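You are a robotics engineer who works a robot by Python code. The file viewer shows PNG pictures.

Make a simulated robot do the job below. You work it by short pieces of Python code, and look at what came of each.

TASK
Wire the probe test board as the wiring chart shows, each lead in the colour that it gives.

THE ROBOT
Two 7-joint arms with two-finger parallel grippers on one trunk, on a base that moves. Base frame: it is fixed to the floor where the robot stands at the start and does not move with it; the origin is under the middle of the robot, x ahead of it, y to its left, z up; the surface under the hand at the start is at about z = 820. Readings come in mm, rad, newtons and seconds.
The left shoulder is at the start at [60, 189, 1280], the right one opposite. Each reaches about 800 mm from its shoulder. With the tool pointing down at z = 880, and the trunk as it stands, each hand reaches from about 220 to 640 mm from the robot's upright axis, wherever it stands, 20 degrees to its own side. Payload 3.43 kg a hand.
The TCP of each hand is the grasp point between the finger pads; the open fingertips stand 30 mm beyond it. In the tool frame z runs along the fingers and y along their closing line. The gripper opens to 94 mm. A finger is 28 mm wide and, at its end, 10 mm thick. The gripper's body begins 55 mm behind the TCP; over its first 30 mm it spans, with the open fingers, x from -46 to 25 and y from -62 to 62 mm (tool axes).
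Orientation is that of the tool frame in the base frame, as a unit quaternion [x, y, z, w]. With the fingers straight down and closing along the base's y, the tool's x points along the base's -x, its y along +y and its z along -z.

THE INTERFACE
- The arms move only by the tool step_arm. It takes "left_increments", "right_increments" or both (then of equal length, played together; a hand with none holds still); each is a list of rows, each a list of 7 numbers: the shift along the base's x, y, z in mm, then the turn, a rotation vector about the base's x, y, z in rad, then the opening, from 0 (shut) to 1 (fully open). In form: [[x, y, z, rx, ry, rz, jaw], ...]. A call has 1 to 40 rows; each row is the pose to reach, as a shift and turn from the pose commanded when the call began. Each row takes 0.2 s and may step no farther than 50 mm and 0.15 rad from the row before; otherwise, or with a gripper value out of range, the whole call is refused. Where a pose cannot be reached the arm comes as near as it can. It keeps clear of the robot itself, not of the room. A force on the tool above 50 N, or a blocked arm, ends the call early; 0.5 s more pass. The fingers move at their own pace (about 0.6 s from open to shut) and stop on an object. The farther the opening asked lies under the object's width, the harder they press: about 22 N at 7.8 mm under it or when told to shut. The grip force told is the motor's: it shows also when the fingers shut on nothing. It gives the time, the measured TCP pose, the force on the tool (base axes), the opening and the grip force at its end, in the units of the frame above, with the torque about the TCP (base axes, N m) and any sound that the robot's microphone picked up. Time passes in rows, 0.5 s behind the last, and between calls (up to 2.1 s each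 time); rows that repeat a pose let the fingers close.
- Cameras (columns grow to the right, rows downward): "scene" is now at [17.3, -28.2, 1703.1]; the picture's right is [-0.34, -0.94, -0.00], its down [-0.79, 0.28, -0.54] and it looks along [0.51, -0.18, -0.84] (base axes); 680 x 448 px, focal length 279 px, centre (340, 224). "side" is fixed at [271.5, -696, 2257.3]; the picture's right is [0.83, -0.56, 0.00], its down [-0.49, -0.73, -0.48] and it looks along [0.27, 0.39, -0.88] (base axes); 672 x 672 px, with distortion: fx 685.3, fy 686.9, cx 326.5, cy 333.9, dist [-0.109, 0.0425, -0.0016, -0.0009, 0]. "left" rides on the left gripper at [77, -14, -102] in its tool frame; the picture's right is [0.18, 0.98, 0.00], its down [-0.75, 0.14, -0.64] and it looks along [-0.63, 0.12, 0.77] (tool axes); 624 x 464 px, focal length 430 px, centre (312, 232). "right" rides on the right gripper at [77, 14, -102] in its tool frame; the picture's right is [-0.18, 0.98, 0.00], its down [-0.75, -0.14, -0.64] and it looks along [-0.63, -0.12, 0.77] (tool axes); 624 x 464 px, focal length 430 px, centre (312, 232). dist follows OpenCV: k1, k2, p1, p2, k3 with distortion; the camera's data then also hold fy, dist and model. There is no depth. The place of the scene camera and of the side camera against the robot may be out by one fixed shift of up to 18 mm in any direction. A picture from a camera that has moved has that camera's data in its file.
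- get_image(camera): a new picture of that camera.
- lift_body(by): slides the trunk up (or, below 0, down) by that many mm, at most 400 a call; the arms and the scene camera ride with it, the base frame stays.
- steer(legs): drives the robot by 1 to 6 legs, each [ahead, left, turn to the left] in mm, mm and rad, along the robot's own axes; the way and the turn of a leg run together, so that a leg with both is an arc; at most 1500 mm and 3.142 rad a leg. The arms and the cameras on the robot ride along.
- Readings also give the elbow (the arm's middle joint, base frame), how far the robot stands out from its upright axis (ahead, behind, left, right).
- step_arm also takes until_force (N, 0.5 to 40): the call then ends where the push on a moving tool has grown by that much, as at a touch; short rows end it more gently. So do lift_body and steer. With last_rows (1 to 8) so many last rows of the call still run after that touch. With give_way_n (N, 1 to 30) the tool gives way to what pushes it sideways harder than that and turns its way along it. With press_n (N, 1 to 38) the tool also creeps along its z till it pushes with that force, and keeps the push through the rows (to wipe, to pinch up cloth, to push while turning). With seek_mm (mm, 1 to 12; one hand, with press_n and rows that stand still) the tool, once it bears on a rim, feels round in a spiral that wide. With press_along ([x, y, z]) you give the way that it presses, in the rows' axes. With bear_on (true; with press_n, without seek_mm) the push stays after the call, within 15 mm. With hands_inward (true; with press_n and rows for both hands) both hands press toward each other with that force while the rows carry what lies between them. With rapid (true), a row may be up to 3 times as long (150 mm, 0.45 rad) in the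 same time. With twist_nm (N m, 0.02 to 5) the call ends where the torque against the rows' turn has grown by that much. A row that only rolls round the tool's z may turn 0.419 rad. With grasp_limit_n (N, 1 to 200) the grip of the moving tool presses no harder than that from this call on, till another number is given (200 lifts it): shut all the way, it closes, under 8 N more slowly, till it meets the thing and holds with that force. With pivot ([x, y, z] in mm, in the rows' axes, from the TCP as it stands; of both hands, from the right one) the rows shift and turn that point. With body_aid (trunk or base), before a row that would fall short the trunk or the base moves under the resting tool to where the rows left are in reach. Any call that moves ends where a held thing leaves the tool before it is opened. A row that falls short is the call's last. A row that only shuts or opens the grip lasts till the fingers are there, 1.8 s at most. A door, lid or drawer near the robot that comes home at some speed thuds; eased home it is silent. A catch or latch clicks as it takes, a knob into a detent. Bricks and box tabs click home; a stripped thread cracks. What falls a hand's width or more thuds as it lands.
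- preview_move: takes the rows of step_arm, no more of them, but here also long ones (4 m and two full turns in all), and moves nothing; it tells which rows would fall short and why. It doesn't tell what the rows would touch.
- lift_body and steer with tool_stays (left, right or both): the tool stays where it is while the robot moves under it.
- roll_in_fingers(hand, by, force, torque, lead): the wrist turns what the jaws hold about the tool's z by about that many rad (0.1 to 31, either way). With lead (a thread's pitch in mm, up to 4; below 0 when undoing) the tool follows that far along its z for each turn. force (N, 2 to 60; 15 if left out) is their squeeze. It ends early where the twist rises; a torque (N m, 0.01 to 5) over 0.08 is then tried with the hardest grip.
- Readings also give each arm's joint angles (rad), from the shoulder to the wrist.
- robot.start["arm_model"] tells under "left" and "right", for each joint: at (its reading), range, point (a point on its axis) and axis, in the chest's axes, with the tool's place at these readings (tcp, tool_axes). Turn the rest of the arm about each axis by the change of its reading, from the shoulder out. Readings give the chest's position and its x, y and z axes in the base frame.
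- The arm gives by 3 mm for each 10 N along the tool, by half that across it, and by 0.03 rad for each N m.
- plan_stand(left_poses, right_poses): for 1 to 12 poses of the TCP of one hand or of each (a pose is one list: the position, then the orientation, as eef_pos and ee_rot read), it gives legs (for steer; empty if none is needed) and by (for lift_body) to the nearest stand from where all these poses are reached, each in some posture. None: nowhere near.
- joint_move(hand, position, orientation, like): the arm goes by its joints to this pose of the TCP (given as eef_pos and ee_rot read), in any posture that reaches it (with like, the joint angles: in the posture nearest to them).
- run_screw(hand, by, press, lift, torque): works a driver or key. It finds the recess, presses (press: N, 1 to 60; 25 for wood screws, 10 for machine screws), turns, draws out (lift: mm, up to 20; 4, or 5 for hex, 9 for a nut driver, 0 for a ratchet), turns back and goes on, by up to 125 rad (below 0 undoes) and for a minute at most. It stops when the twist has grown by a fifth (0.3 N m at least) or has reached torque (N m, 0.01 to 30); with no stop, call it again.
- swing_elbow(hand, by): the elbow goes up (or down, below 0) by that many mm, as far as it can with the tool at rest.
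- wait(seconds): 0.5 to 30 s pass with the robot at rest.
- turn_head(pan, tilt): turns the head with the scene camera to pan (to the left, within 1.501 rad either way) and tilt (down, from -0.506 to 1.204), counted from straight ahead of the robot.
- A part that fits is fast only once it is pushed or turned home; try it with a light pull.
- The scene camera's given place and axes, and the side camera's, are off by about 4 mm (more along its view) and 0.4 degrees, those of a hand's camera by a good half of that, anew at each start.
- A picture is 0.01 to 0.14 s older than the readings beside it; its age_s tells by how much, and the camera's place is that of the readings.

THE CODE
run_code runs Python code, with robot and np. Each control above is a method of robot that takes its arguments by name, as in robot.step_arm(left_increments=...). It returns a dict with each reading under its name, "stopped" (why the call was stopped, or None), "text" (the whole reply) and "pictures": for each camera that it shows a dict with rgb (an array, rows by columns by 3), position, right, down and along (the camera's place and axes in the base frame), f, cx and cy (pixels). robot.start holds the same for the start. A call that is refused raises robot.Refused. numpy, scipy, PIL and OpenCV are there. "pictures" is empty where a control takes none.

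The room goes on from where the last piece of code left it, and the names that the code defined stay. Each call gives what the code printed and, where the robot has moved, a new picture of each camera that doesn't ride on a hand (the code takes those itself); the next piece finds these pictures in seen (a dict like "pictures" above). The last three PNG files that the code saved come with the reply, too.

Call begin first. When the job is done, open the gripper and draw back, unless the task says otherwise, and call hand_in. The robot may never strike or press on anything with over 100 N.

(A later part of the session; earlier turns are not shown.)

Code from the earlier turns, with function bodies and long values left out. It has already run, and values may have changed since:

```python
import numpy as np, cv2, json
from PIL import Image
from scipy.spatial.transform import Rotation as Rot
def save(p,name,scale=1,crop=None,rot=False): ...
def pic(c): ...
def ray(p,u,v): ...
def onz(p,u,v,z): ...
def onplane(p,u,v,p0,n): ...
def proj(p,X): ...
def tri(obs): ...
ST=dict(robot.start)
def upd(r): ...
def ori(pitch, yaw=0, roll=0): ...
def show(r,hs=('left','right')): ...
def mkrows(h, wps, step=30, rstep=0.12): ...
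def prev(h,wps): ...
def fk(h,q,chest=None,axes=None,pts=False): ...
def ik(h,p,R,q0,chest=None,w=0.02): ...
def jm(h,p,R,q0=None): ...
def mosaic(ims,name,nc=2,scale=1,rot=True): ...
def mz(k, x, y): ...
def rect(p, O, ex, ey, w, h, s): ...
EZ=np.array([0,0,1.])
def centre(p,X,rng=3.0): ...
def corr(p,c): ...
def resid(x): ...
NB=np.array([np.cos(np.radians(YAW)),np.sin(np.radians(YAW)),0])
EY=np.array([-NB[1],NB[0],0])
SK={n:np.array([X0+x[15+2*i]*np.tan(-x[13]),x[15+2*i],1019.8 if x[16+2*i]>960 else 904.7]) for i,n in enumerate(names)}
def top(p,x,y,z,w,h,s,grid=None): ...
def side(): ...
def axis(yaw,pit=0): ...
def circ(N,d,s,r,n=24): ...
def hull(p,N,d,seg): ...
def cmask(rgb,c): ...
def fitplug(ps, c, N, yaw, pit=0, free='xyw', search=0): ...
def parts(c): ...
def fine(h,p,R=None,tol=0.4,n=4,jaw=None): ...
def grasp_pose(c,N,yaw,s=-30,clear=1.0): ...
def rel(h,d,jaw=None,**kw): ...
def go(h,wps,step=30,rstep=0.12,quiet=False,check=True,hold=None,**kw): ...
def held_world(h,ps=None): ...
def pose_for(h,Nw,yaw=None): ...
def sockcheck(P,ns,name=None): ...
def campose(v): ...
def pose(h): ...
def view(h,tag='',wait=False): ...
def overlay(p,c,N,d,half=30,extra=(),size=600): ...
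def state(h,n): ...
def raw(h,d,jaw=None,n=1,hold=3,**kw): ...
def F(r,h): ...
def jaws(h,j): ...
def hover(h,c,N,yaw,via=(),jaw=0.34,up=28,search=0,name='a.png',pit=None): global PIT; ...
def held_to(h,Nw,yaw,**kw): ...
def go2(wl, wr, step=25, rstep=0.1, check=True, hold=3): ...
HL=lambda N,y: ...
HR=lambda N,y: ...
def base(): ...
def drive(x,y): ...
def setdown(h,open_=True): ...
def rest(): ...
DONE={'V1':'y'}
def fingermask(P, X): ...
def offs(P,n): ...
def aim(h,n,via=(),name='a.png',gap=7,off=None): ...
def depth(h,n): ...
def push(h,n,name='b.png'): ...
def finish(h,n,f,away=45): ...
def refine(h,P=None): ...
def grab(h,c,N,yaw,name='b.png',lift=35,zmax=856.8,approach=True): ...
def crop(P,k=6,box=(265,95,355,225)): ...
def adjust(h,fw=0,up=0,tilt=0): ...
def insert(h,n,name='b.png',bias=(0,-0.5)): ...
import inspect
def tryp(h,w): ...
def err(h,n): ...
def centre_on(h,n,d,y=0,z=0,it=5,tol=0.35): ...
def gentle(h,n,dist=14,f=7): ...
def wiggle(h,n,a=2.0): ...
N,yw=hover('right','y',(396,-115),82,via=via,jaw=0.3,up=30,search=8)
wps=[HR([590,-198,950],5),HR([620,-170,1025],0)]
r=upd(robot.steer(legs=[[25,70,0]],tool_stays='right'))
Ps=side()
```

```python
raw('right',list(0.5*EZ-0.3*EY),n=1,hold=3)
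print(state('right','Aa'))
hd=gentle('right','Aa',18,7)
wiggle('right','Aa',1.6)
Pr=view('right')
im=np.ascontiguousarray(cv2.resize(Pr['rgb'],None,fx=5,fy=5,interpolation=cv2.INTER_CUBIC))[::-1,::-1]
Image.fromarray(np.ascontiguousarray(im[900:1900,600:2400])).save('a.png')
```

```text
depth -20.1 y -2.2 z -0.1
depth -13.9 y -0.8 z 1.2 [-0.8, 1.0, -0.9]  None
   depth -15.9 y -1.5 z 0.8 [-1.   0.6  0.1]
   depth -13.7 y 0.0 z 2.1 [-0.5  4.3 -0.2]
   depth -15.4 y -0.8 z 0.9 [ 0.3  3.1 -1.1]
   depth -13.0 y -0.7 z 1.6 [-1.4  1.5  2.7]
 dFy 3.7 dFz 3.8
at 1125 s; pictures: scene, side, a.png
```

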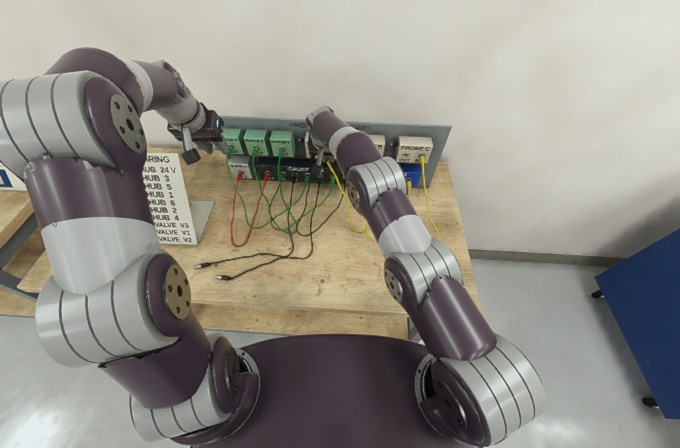

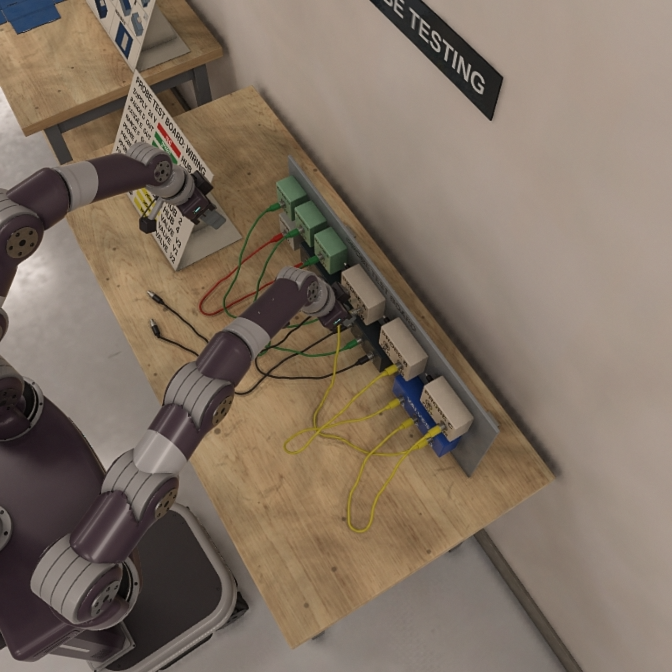

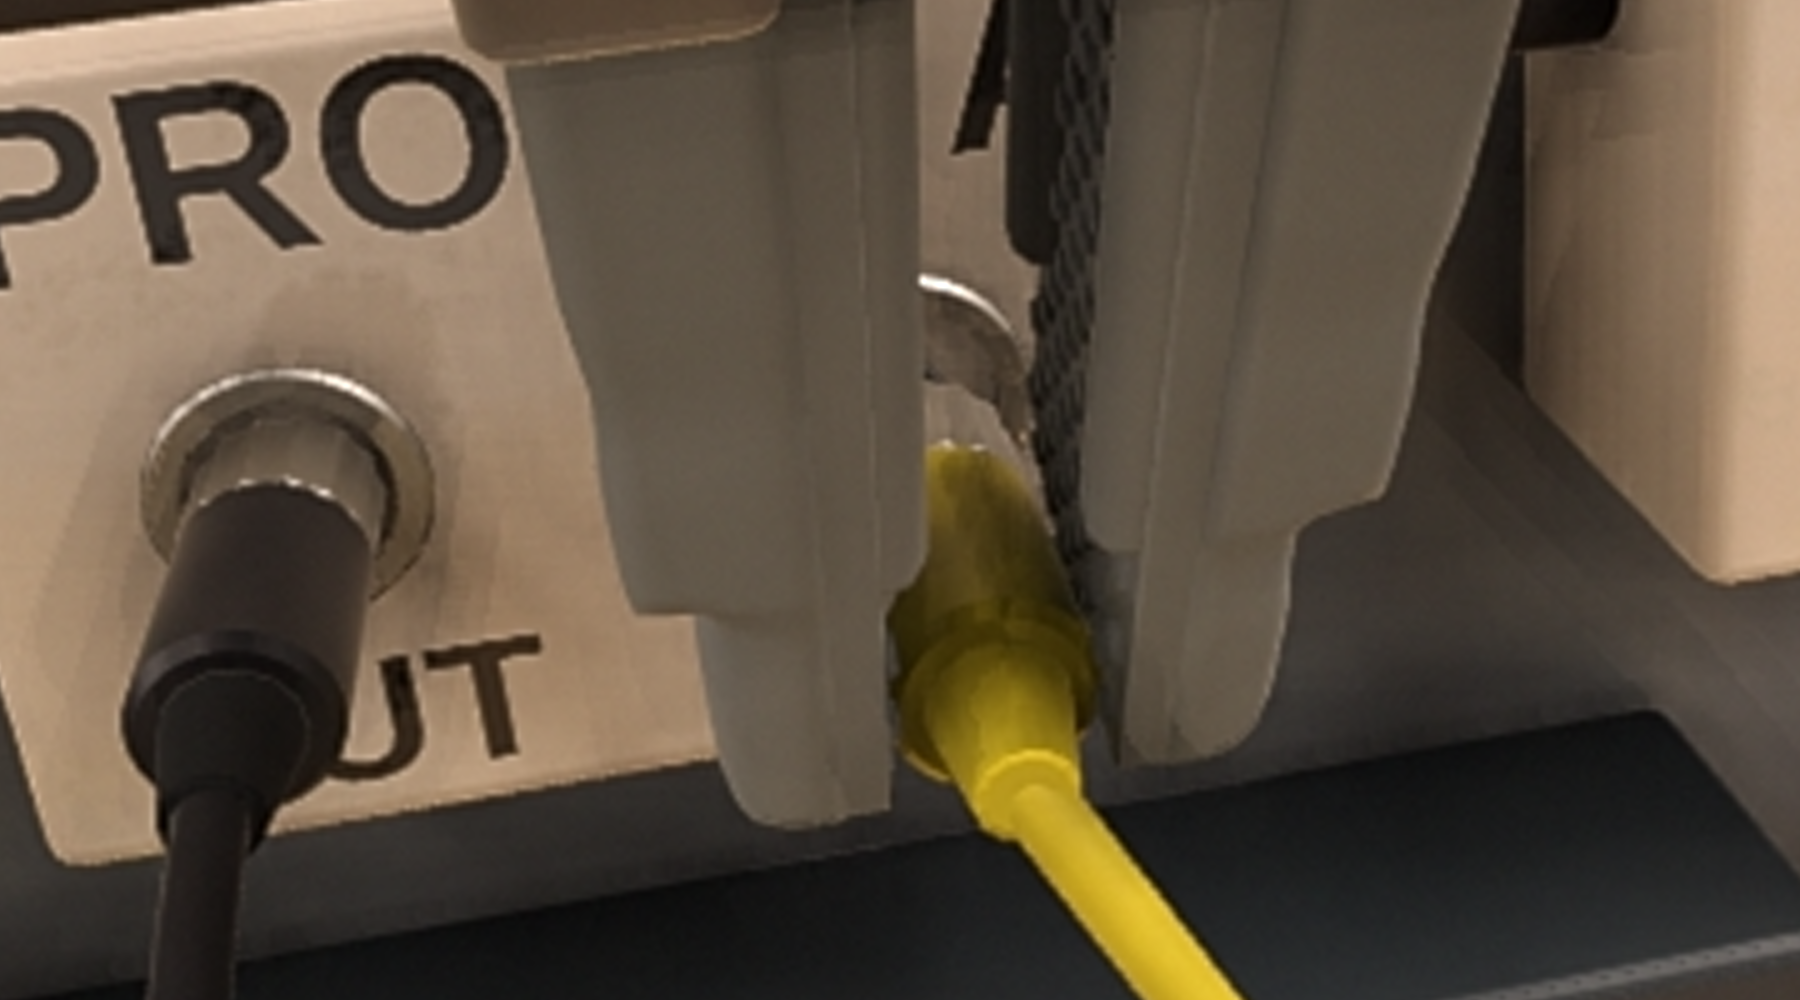

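```python
rows=[list(NB*k)+[0,0,0,0] for k in (2,5,8,12,16,20)]
print(robot.preview_move(right_increments=rows)['text'])
print(ST['right_joint angles'], {k:ST[k] for k in ST if 'chest' in k.lower()})
print(r['text'][:600])
```

```text
right hand would fall short: row 2, 3, 4, 5, 6 (row 2: joint 5 at its end (1 is at the shoulder); short by 4.0 mm and 0.0 rad; no clear posture reaches the last pose from here; it does with the base 100.0 mm ahead and 0.0 to the left; it does with the tool turned by [0.297, -0.384, 0.175] rad about the base axes; with body_aid the robot looks for a place from which the rows are in reach)
[-0.403, 1.445, -0.312, 0.724, 2.859, -0.846, -2.538] {'chest position': [-17.1, -177.4, 1213.8], 'chest axes': [[1.0, 0.0057, -0.0022], [-0.0057, 1.0, -0.0013], [0.0022, 0.0013, 1.0]]}
time_s: 1114.0
left_eef_pos: [544.0, 127.0, 1191.3]
left_ee_rot: [0.002, 0.977, 0.001, 0.211]
left_ft_force: [0.1, 0.4, 0.8]
left_ft_torque: [-0.02, -0.01, 0.01]
left_gripper_width: 27.5
left_gripper_force: 0.1
left_joint angles: [0.264, 0.332, 0.319, 1.384, 0.166, 0.702, -0.375]
left_elbow: [206.9, 55.7, 1468.6]
right_eef_pos: [585.8, -175.5, 1047.7]
right_ee_rot: [0.001, 0.969, 0.001, 0.246]
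right_ft_force: [-0.6, 0.2, 0.2]
right_ft_torque: [0.01, 0.02, 0.0]
right_gripper_width: 13.5
right_gripper_force: 21.9
right_joint angles: [-0.4, 0.984, -0.234, 1.592, 2.615, -0.382, -2.285]
right_elbow
at 1125 s; pictures: scene, side
```

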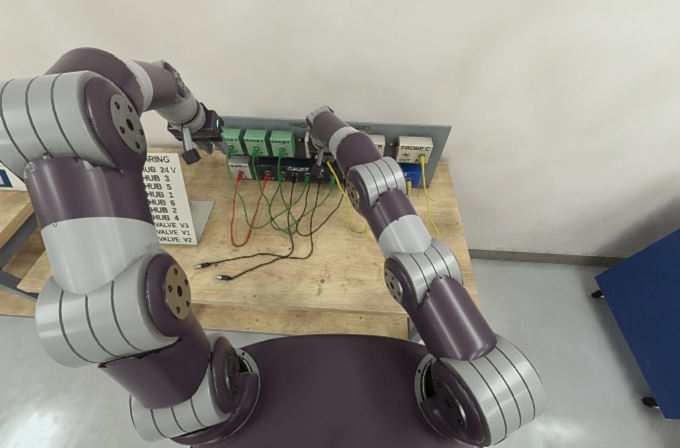

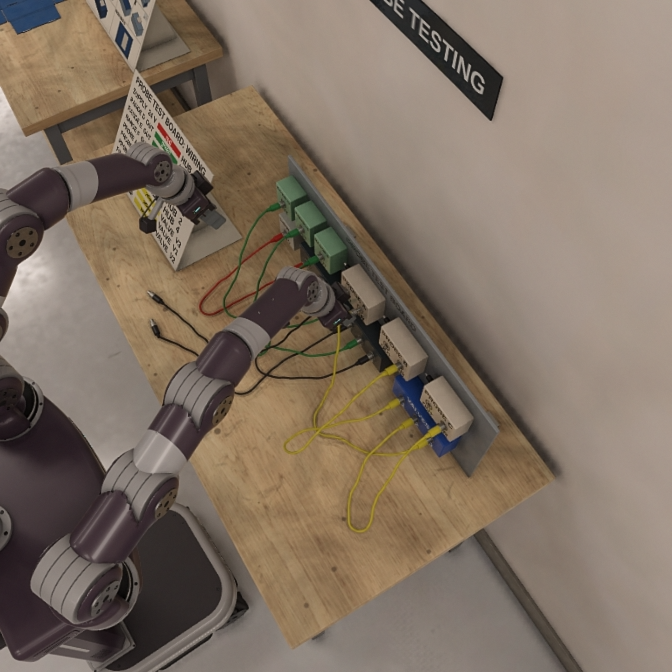

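```python
raw('right',list(-22*NB),n=5,hold=3)
print(state('right','Aa'),ST['right_ft_force'],ST['right_joint angles'])
print({k:ST[k] for k in ST if ('left_' not in k and 'right_' not in k and k not in('pictures','text'))})
print([(j['range']) for j in robot.start['arm_model']['right']['joints']] if 'joints' in robot.start['arm_model']['right'] else robot.start['arm_model']['right'].keys())
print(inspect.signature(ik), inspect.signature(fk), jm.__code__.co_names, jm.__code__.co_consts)
```

```text
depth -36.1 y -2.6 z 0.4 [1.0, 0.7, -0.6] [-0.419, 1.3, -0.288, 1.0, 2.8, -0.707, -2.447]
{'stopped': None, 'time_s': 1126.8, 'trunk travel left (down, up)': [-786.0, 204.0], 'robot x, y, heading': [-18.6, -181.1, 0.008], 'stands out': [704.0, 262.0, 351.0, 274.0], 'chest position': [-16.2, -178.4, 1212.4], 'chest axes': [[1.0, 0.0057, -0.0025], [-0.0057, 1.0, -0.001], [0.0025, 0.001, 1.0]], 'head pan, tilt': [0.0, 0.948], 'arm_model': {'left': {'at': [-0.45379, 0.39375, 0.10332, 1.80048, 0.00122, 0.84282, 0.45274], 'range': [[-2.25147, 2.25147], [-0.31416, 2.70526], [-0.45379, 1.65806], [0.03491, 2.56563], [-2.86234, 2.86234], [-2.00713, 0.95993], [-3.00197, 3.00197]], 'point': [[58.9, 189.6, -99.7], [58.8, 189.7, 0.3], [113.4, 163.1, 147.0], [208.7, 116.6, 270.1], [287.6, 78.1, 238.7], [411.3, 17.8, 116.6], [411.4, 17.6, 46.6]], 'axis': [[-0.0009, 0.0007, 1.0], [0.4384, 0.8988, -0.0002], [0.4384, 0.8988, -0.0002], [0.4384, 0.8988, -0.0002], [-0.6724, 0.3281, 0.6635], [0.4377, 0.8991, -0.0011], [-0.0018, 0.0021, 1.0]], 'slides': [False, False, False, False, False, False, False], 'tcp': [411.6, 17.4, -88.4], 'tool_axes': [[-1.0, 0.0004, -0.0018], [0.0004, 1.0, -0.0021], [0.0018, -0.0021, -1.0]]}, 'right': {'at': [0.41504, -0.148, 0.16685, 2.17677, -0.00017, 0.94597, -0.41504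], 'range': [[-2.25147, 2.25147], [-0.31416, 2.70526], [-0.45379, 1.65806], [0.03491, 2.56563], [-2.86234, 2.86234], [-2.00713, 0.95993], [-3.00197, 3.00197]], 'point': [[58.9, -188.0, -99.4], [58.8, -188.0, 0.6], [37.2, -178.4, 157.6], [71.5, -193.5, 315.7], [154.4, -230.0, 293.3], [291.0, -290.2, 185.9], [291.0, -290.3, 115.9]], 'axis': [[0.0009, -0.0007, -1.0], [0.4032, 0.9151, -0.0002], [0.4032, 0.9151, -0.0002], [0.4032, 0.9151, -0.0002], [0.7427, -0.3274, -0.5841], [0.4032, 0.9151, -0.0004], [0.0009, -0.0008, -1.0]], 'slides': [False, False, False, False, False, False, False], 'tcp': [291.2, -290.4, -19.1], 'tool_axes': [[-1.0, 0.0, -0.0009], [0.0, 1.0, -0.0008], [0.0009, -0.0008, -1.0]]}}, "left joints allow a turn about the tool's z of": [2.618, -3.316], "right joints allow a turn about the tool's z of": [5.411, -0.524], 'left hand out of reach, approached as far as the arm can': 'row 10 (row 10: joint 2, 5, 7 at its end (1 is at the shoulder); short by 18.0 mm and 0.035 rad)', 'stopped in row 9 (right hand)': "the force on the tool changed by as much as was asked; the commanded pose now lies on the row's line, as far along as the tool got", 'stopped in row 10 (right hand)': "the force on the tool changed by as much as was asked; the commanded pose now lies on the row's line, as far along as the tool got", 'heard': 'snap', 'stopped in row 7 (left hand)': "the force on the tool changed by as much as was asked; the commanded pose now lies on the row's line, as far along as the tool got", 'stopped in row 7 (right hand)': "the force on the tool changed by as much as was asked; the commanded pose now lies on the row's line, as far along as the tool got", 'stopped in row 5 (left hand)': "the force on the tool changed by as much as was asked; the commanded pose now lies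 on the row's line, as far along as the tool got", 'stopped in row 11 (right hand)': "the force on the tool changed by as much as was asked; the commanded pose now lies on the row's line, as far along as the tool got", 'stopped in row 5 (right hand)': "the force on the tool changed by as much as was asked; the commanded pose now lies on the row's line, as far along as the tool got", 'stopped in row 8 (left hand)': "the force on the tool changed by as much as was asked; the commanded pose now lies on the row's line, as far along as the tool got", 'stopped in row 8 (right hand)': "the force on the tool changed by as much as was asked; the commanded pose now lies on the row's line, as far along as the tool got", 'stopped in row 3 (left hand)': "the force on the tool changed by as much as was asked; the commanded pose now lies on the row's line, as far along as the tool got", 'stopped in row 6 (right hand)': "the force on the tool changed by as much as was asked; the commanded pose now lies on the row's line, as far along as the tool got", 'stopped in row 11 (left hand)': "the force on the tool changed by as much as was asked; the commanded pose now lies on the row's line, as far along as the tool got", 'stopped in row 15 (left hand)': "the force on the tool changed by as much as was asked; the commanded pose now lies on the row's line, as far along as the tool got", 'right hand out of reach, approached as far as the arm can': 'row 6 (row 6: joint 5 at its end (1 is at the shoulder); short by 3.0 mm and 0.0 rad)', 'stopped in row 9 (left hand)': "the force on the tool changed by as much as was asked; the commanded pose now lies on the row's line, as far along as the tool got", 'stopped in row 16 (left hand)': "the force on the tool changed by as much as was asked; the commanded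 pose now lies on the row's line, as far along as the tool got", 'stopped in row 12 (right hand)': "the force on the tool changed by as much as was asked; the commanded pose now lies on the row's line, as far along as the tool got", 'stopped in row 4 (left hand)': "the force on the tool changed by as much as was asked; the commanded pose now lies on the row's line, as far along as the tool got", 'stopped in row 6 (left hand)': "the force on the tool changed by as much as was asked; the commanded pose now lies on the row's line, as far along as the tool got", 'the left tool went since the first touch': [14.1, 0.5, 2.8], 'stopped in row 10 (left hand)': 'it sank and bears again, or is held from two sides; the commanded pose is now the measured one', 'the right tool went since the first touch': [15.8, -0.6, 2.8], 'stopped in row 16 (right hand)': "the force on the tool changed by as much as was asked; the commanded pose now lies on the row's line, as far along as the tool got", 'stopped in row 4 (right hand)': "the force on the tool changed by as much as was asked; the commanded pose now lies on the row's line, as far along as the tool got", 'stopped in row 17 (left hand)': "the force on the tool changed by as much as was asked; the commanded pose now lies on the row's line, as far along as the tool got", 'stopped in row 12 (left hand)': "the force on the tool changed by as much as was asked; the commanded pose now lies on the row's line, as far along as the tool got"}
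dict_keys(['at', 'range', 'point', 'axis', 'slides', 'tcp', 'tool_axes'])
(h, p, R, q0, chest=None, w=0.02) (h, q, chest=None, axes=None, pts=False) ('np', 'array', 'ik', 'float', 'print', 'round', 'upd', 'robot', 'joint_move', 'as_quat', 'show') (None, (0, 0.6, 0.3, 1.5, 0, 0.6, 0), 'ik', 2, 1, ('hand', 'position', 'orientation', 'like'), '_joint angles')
at 1127 s; pictures: scene, side
```

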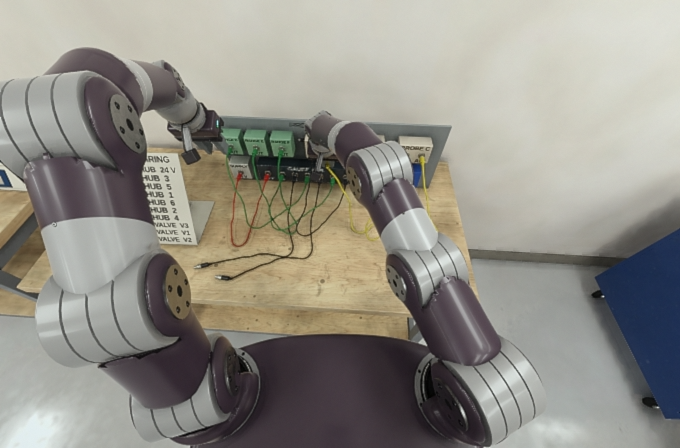

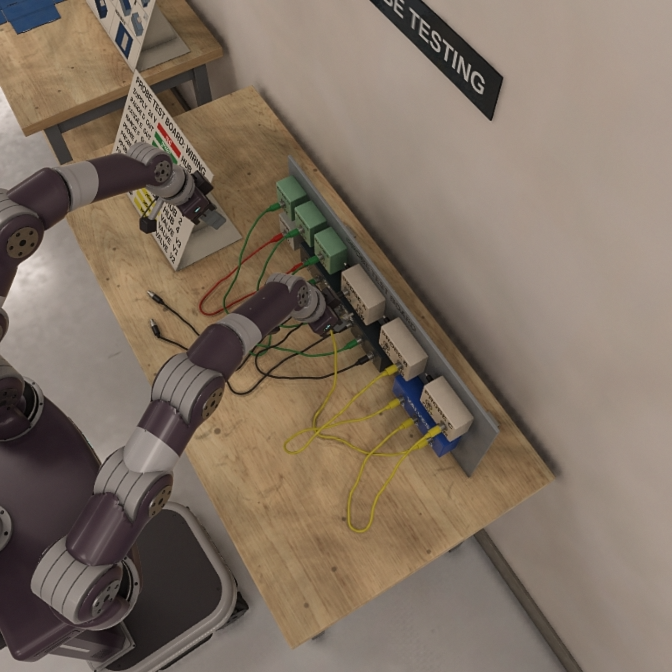

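```python
q0=np.array(ST['right_joint angles'])
pe,Re=pose_for('right',np.array(SK['Aa'])+8*NB,-3.2)[:2]
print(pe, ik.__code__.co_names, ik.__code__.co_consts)
ch=np.array(ST['chest position'])
for dx,dy,roll in [(0,0,0),(25,0,0),(25,-50,0),(25,0,-8),(25,0,8),(25,60,-12),(25,60,12),(0,100,-16),(0,100,16)]:
    Rr=Rot.from_rotvec(NB*np.radians(roll)); c0=np.array(SK['Aa'])
    p2=c0+Rr.apply(pe-c0); R2=Rr*Re
    o=ik('right',p2,R2,q0,chest=ch+np.array([dx,dy,0]))
    print(dx,dy,roll,[np.round(x,2) for x in o] if isinstance(o,tuple) else np.round(o,2))
```

```text
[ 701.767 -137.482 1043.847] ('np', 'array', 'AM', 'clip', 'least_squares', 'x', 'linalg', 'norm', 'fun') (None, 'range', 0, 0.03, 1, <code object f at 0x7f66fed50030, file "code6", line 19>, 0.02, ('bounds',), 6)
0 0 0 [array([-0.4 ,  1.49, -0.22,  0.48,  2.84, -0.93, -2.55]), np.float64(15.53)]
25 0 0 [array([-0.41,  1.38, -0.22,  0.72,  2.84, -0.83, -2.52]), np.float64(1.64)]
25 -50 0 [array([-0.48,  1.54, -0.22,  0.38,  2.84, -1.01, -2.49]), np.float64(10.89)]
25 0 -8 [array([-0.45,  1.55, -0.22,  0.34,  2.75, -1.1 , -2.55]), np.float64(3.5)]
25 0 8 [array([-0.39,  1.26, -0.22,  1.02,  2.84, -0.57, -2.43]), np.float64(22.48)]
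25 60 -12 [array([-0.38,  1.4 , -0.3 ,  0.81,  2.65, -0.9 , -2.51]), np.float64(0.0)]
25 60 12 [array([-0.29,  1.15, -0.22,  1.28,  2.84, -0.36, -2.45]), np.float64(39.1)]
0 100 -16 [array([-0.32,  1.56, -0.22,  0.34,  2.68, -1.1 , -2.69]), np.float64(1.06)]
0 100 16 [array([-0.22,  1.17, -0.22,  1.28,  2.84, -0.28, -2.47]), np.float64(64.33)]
at 1127 s; pictures: none, as the robot has not moved
```

```python
def rolled(h,n,d,roll,y=0,z=0):
    c0=np.array(SK[n])+d*NB+y*EY+z*EZ
    pe,Re=pose_for(h,c0,-3.2)[:2]
    Rr=Rot.from_rotvec(NB*np.radians(roll))
    return (c0+Rr.apply(pe-c0),Rr*Re)
go('right',[rolled('right','Aa',-50,-12)],step=12,rstep=0.05)
r=upd(robot.steer(legs=[[24,70,0]],tool_stays='right')); print(r['stopped'], base(), err('right','Aa'), pose('left')[0], ST['right_joint angles'])
prev('right',[rolled('right','Aa',-20,-12),rolled('right','Aa',10,-12)])
```

```text
t 1128.5 stopped None
  right [644.0, -128.4, 1042.0] pitch 28.1 roll -12.1 yaw -2.9 F [0.3, 0.5, 0.7] T [0.03, -0.04, 0.0] w 13.5 g 22.0
None [   5.9   -107.5      0.003] [-49.74    0.539   1.28 ] [ 567.257  197.954 1192.183] [-0.407, 1.105, -0.208, 1.321, 2.478, -0.656, -2.25]
every row is in reach
at 1131 s; pictures: scene, side
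```

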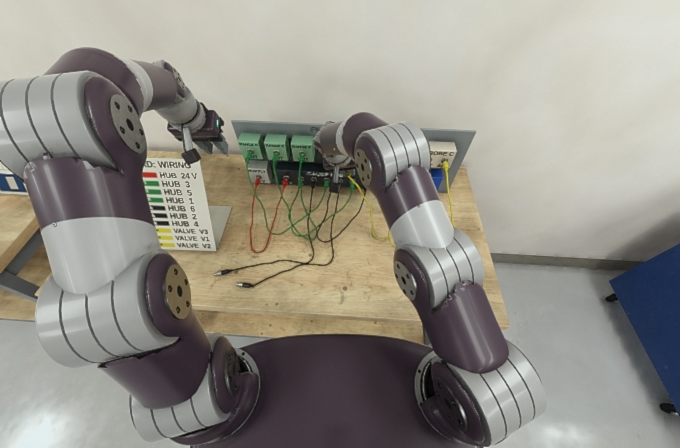

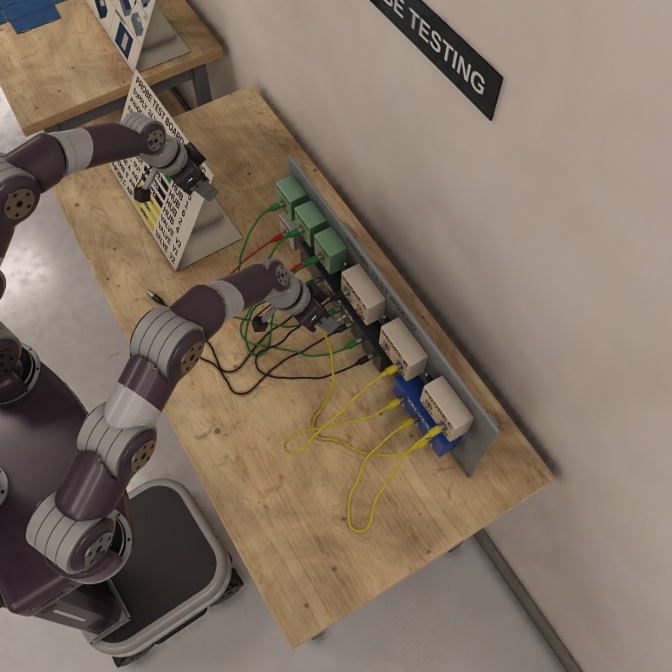

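```python
go('right',[rolled('right','Aa',-21,-12,y=-0.2,z=1.2)],step=10,quiet=True)
Pr=view('right'); print(err('right','Aa'), offs(Pr,'Aa'))
e=err('right','Aa'); de=np.array([0,-0.2-e[1],1.2-e[2]])
if np.hypot(de[1],de[2])>0.7: raw('right',list(de[1]*EY*0.8+de[2]*EZ*0.8),n=1,hold=3)
print(state('right','Aa'))
hd=gentle('right','Aa',18,7)
wiggle('right','Aa',1.6)
Pr=view('right')
im=np.ascontiguousarray(cv2.resize(Pr['rgb'],None,fx=5,fy=5,interpolation=cv2.INTER_CUBIC))[::-1,::-1]
Image.fromarray(np.ascontiguousarray(im[900:1900,600:2400])).save('a.png')
```

```text
[-23.493   0.832   0.854] {'Bo': array([0.1  , 1.   , 0.054])}
depth -22.3 y 0.0 z -0.6
depth -8.4 y -0.1 z 0.7 [-2.0, 0.2, -0.8] stopped None
   depth -8.9 y 0.2 z 0.7 [-1.9 -3.6  0.5]
   depth -8.2 y -0.6 z 0.7 [-2.1  1.3 -0.8]
   depth -8.6 y -0.7 z 2.4 [-1.8  0.3 -2.6]
   depth -8.4 y -0.3 z 2.6 [-2.6 -0.9  1.8]
 dFy 4.9 dFz 4.4
at 1142 s; pictures: scene, side, a.png
```

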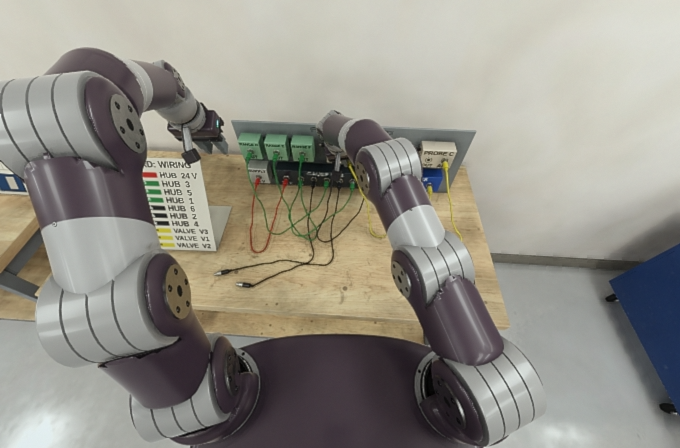

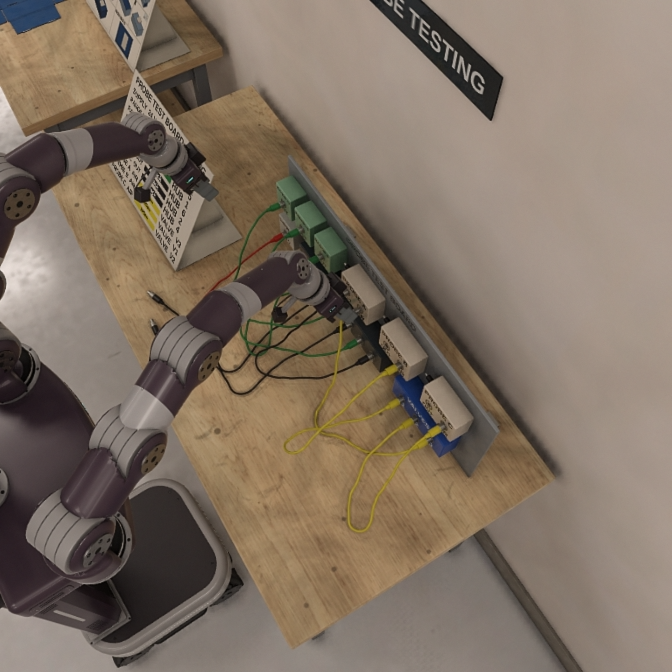

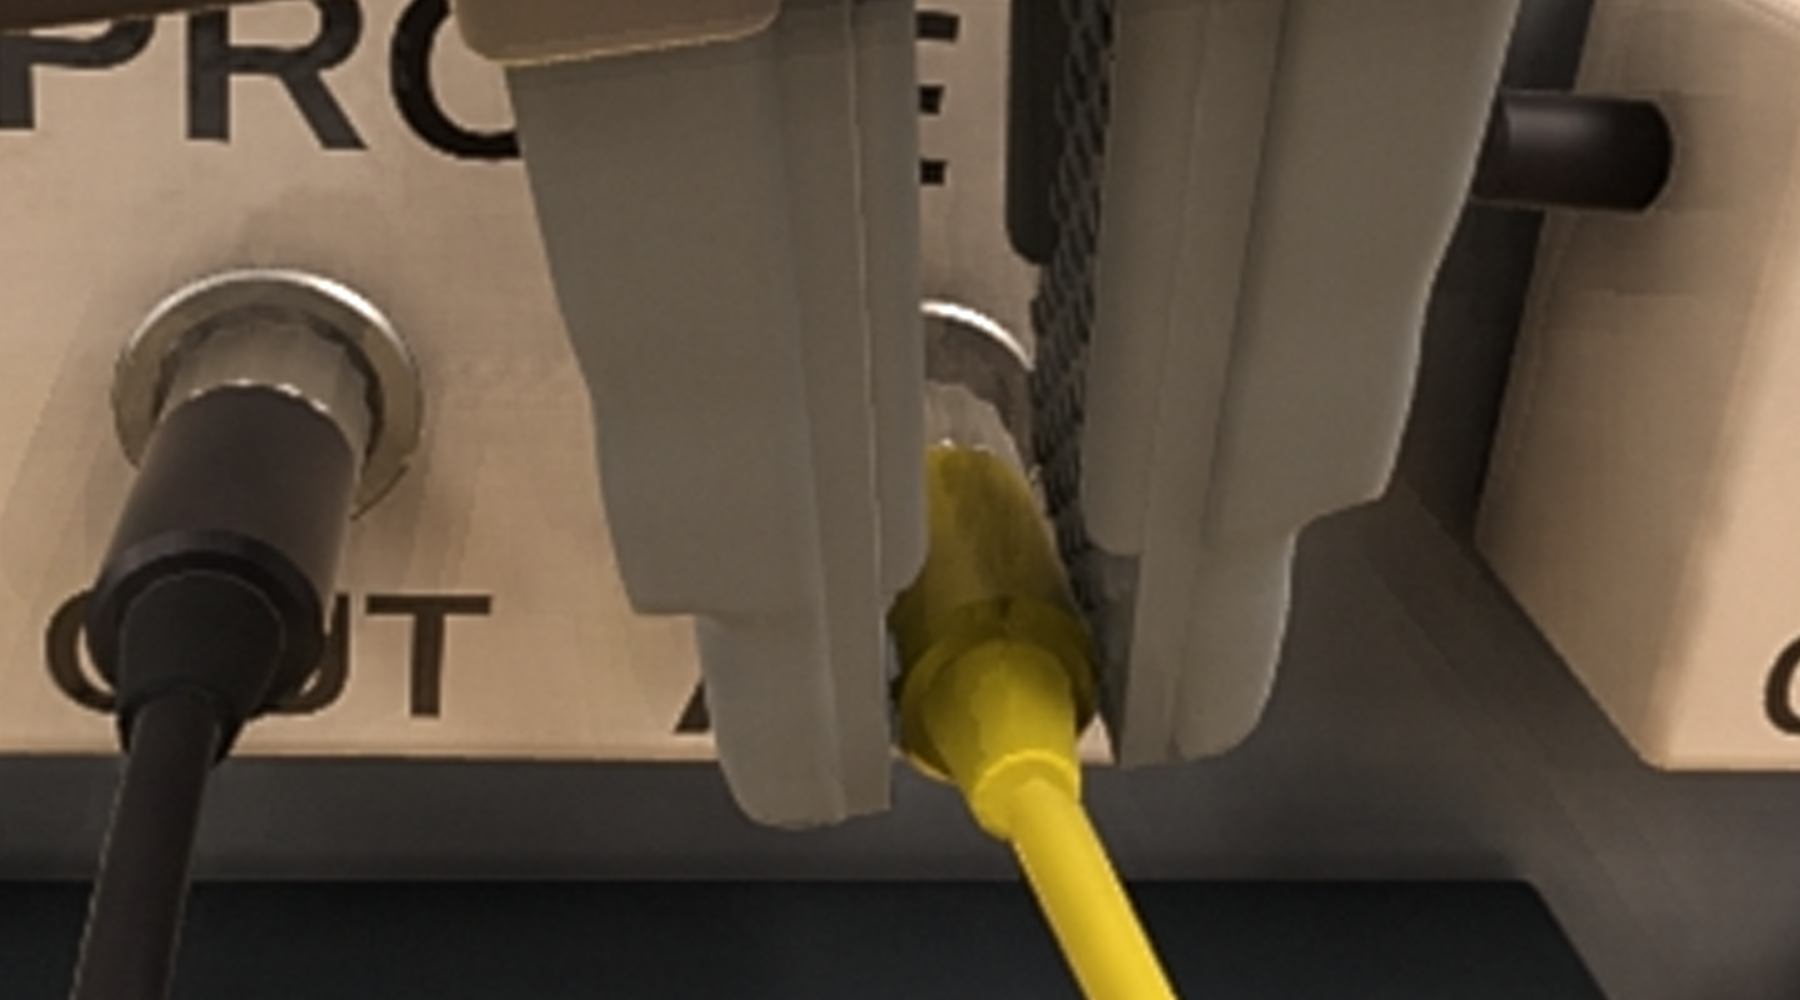

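```python
hd=gentle('right','Aa',12,20)
if hd and 'snap' in str(hd):
    finish('right','Aa',F(upd(robot.wait(seconds=.5)),'right'))
print(DONE, ST['right_joint angles'])
Pr=view('right'); save(Pr,'a.png',2,rot=True)
```

```text
HEARD snap
depth -3.9 y 1.0 z 1.8 [-17.2, 0.7, 3.4]  snap
 pull 5.1 N depth -3.1 -> -4.0
{'V1': 'y', 'H4': 'k', 'H2': 'k', 'H1': 'g', 'F': 'g', 'S': 'r', 'H24': 'r', 'H3': 'g', 'D': 'g', 'Ba': 'y', 'V3': 'y', 'H5': 'g', 'E': 'g', 'H6': 'k', 'Ao': 'k', 'V2': 'y', 'Ca': 'y', 'Aa': 'y'} [-0.396, 1.155, -0.246, 1.114, 2.599, -0.813, -2.419]
at 1151 s; pictures: scene, side, a.png
```

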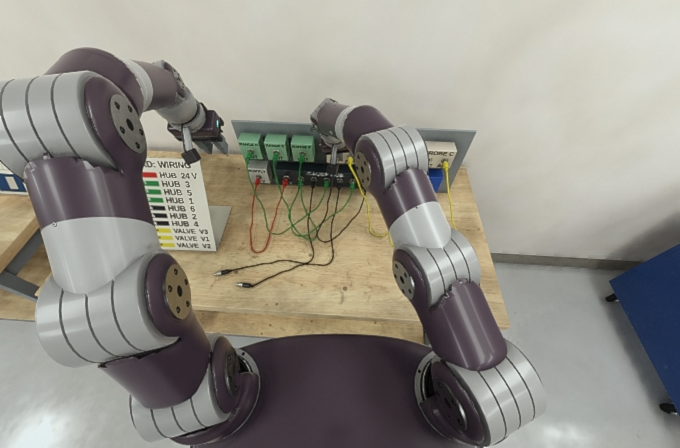

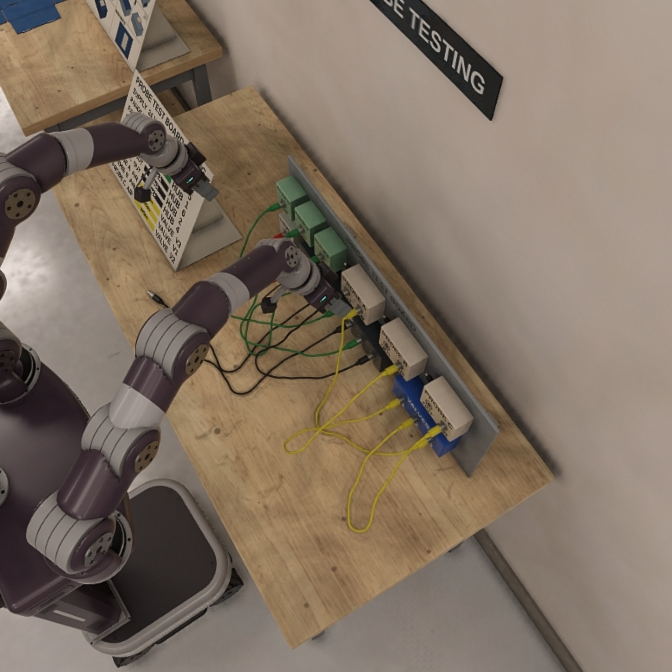

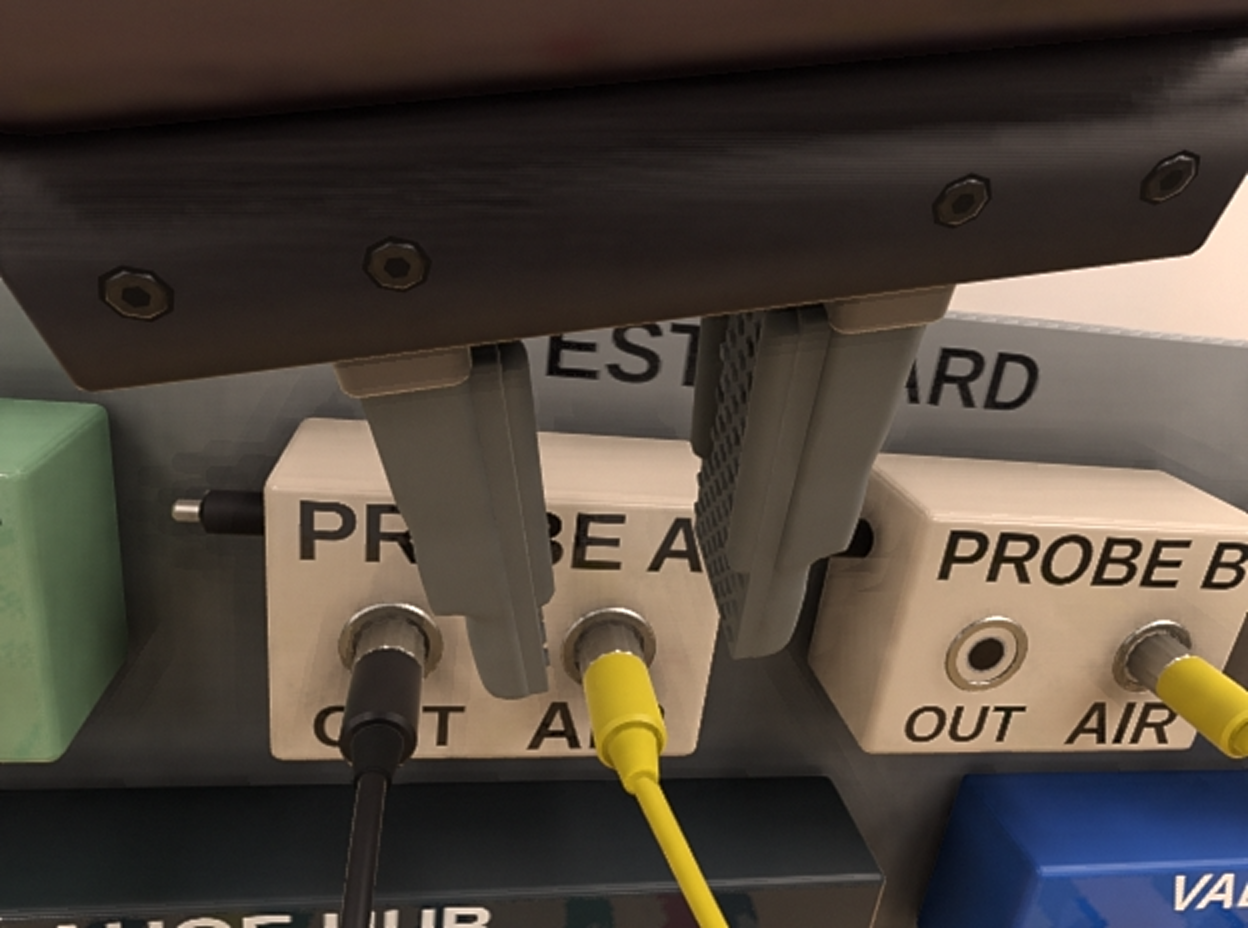

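```python
p,R=pose('right')
go('right',[(p+np.array([-40,0,40]),R,0.32),(np.array([560,-130,1160.]),R,0.3)],quiet=True)
drive(-190,-100)
p,R=pose('right'); print(p,pose('left')[0])
jm('right',np.array([380,-200,1140.]),ori(20,0))
```

```text
base [-189.0, -99.3, -0.001] None 
[ 363.875 -124.17  1162.184] [ 370.995  205.371 1192.389]
ik [-0.19  0.49  0.22  1.45 -0.11  0.65  0.27] 0.0
t 1158.2 stopped None
  right [381.0, -200.9, 1142.4] pitch 20.3 roll 0.2 yaw 0.3 F [1.6, 0.0, 1.4] T [0.0, 0.1, 0.01] w 28.7 g 0.1
[-0.194, 0.611, -0.07, 1.632, -0.11, 0.621, 0.272]
at 1158 s; pictures: scene, side
```

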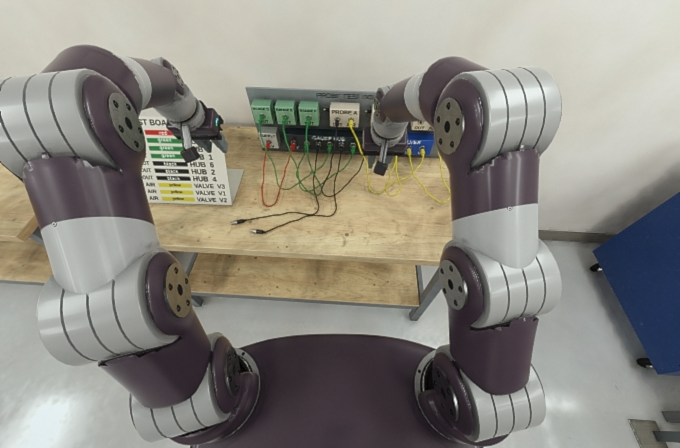

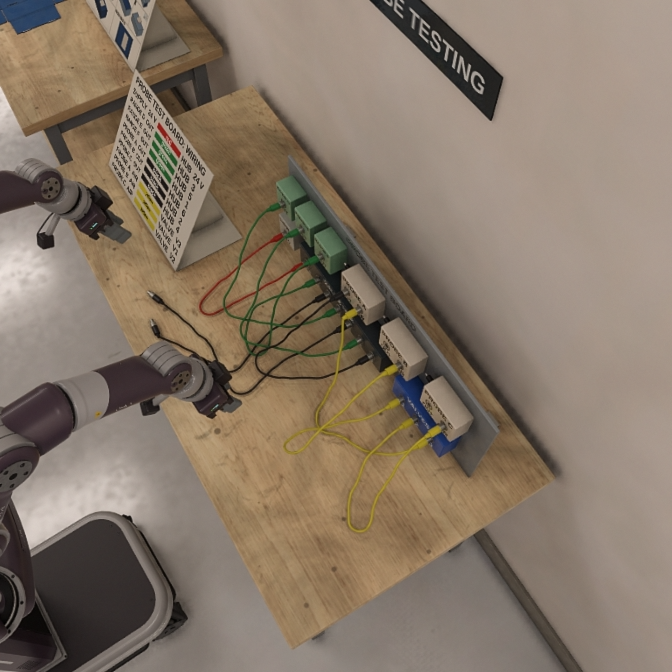

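```python
drive(-150,90)
print(pose('left')[0],pose('right')[0])
go('right',[(np.array([400,0,1020.]),ori(10,0),0.95),(np.array([385,5,915.]),ori(4,0),0.95)],quiet=True)
Pr=view('right'); save(Pr,'a.png',2,rot=True)
im=top(Pr,430,10,824.5,200,260,4,grid=20); Image.fromarray(im).save('b.png')
```

```text
base [-154.3, 87.4, 0.005] None 
[ 410.292  396.996 1190.572] [ 418.135   -7.918 1140.582]
at 1164 s; pictures: scene, side, a.png, b.png
```

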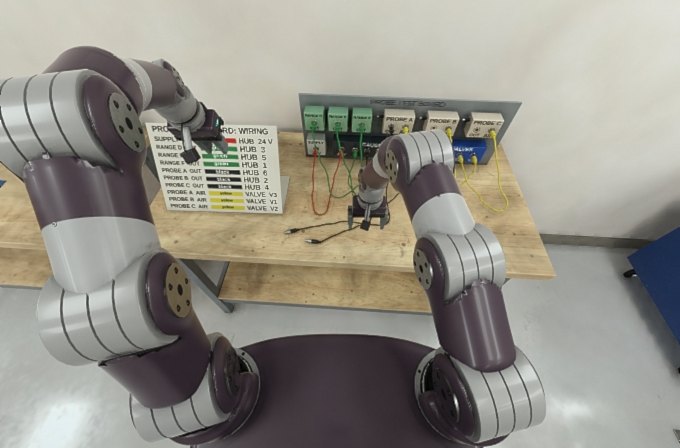

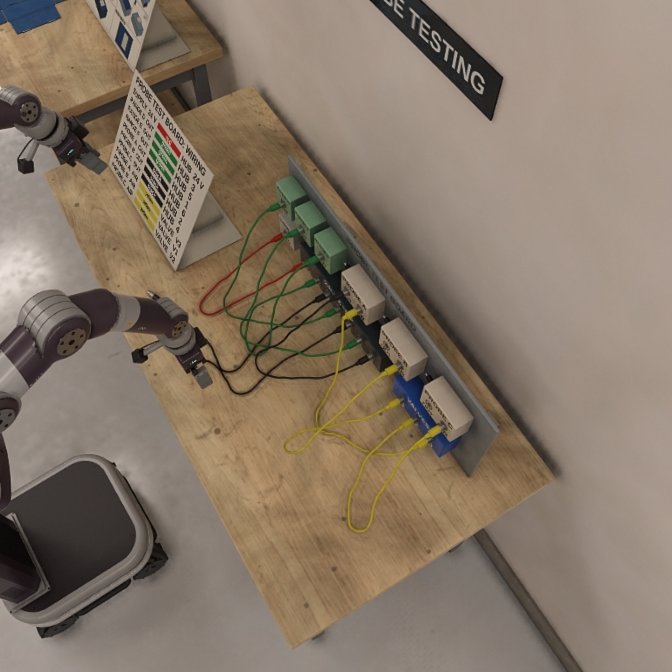

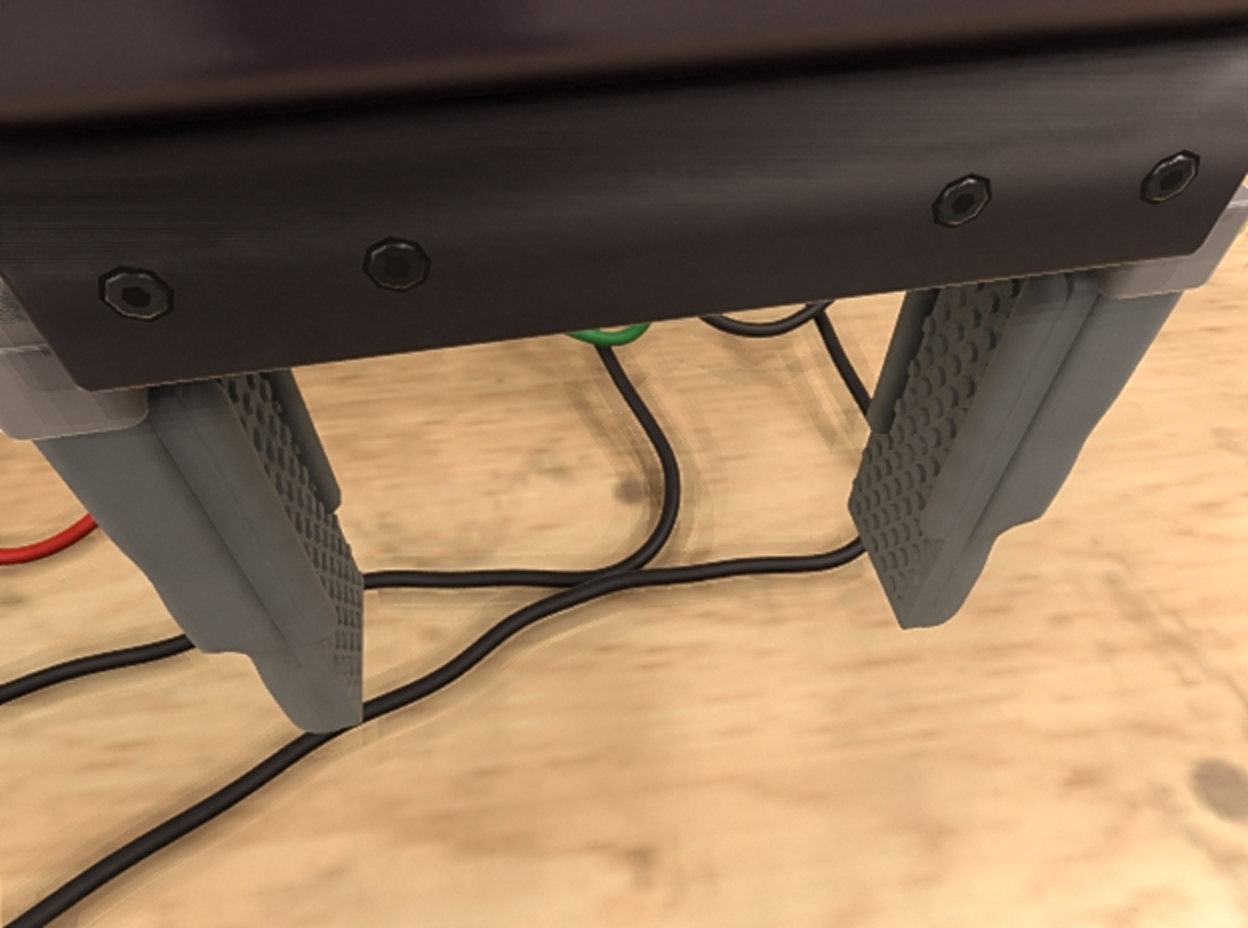

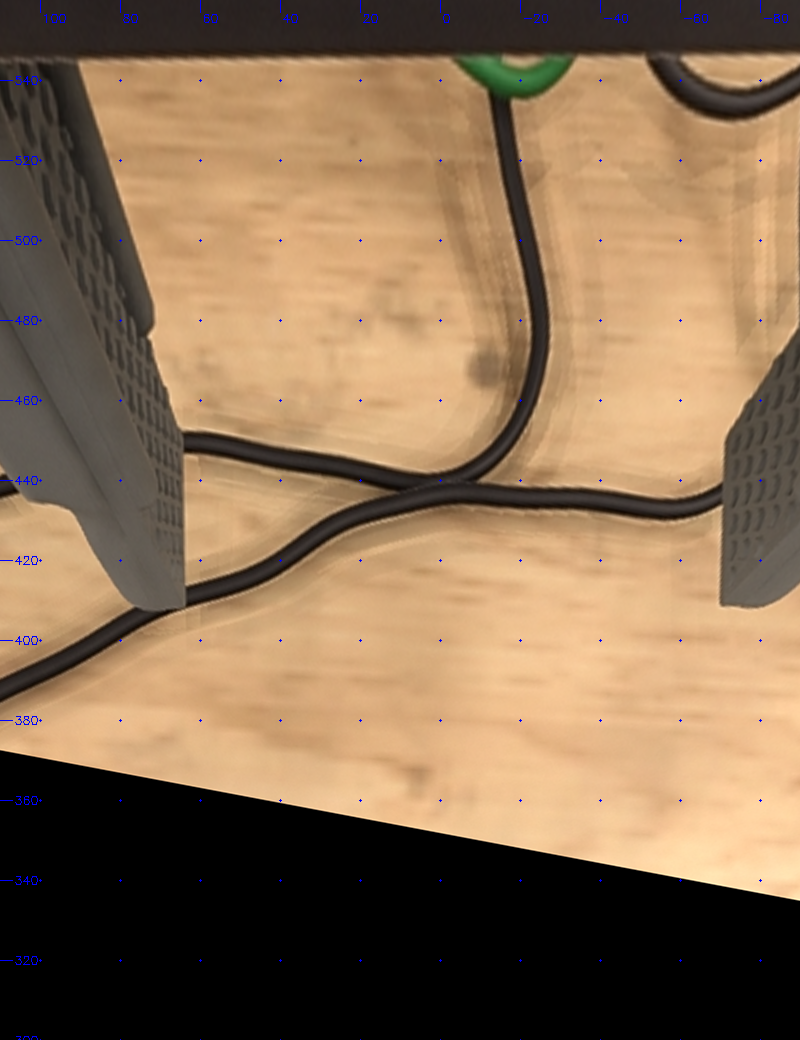

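```python
go('right',[(np.array([380,5,1000.]),ori(4,0),0.3)],quiet=True)
go('left',[(np.array([400,490,1190.]),ori(24,5),0.3)],quiet=True)
drive(-150,25)
Ps=side()
res=fitplug([Ps],'k',np.array([366,193,829.1]),84,search=10); print(res)
C=res[0]-20*axis(res[1])
wps=[(np.array([365,60,980.]),ori(0,-45),0.3),(np.array([C[0],C[1],930.]),ori(0,res[1]-180),0.3),(np.array([C[0],C[1],888.]),ori(0,res[1]-180),0.3)]
go('right',wps)
print(ST['right_joint angles'])
Pr=view('right')
res=fitplug([Pr],'k',res[0],res[1],search=6); print(res)
save(Pr,'a.png',2,rot=True)
Image.fromarray(overlay(Pr,'k',res[0],axis(res[1]),half=50)).save('b.png')
```

```text
base [-147.6, 27.6, 0.001] None 
(array([373.838, 180.82 , 829.1  ]), np.float64(75.15055543666678), 0, np.float64(229.62970879575295))
Traceback (most recent call last):
  File "code153", line 8, in <module>
    go('right',wps)
    ~~^^^^^^^^^^^^^
  File "code22", line 10, in go
    if 'every row is in reach' not in t: raise RuntimeError(t)
                                         ^^^^^^^^^^^^^^^^^^^^^
RuntimeError: right hand would fall short: row 16 (row 16: joint 6 at its end (1 is at the shoulder); short by 4.0 mm and 0.035 rad; another posture of the arm reaches the last pose; with body_aid the robot looks for a place from which the rows are in reach)
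at 1168 s; pictures: scene, side
```

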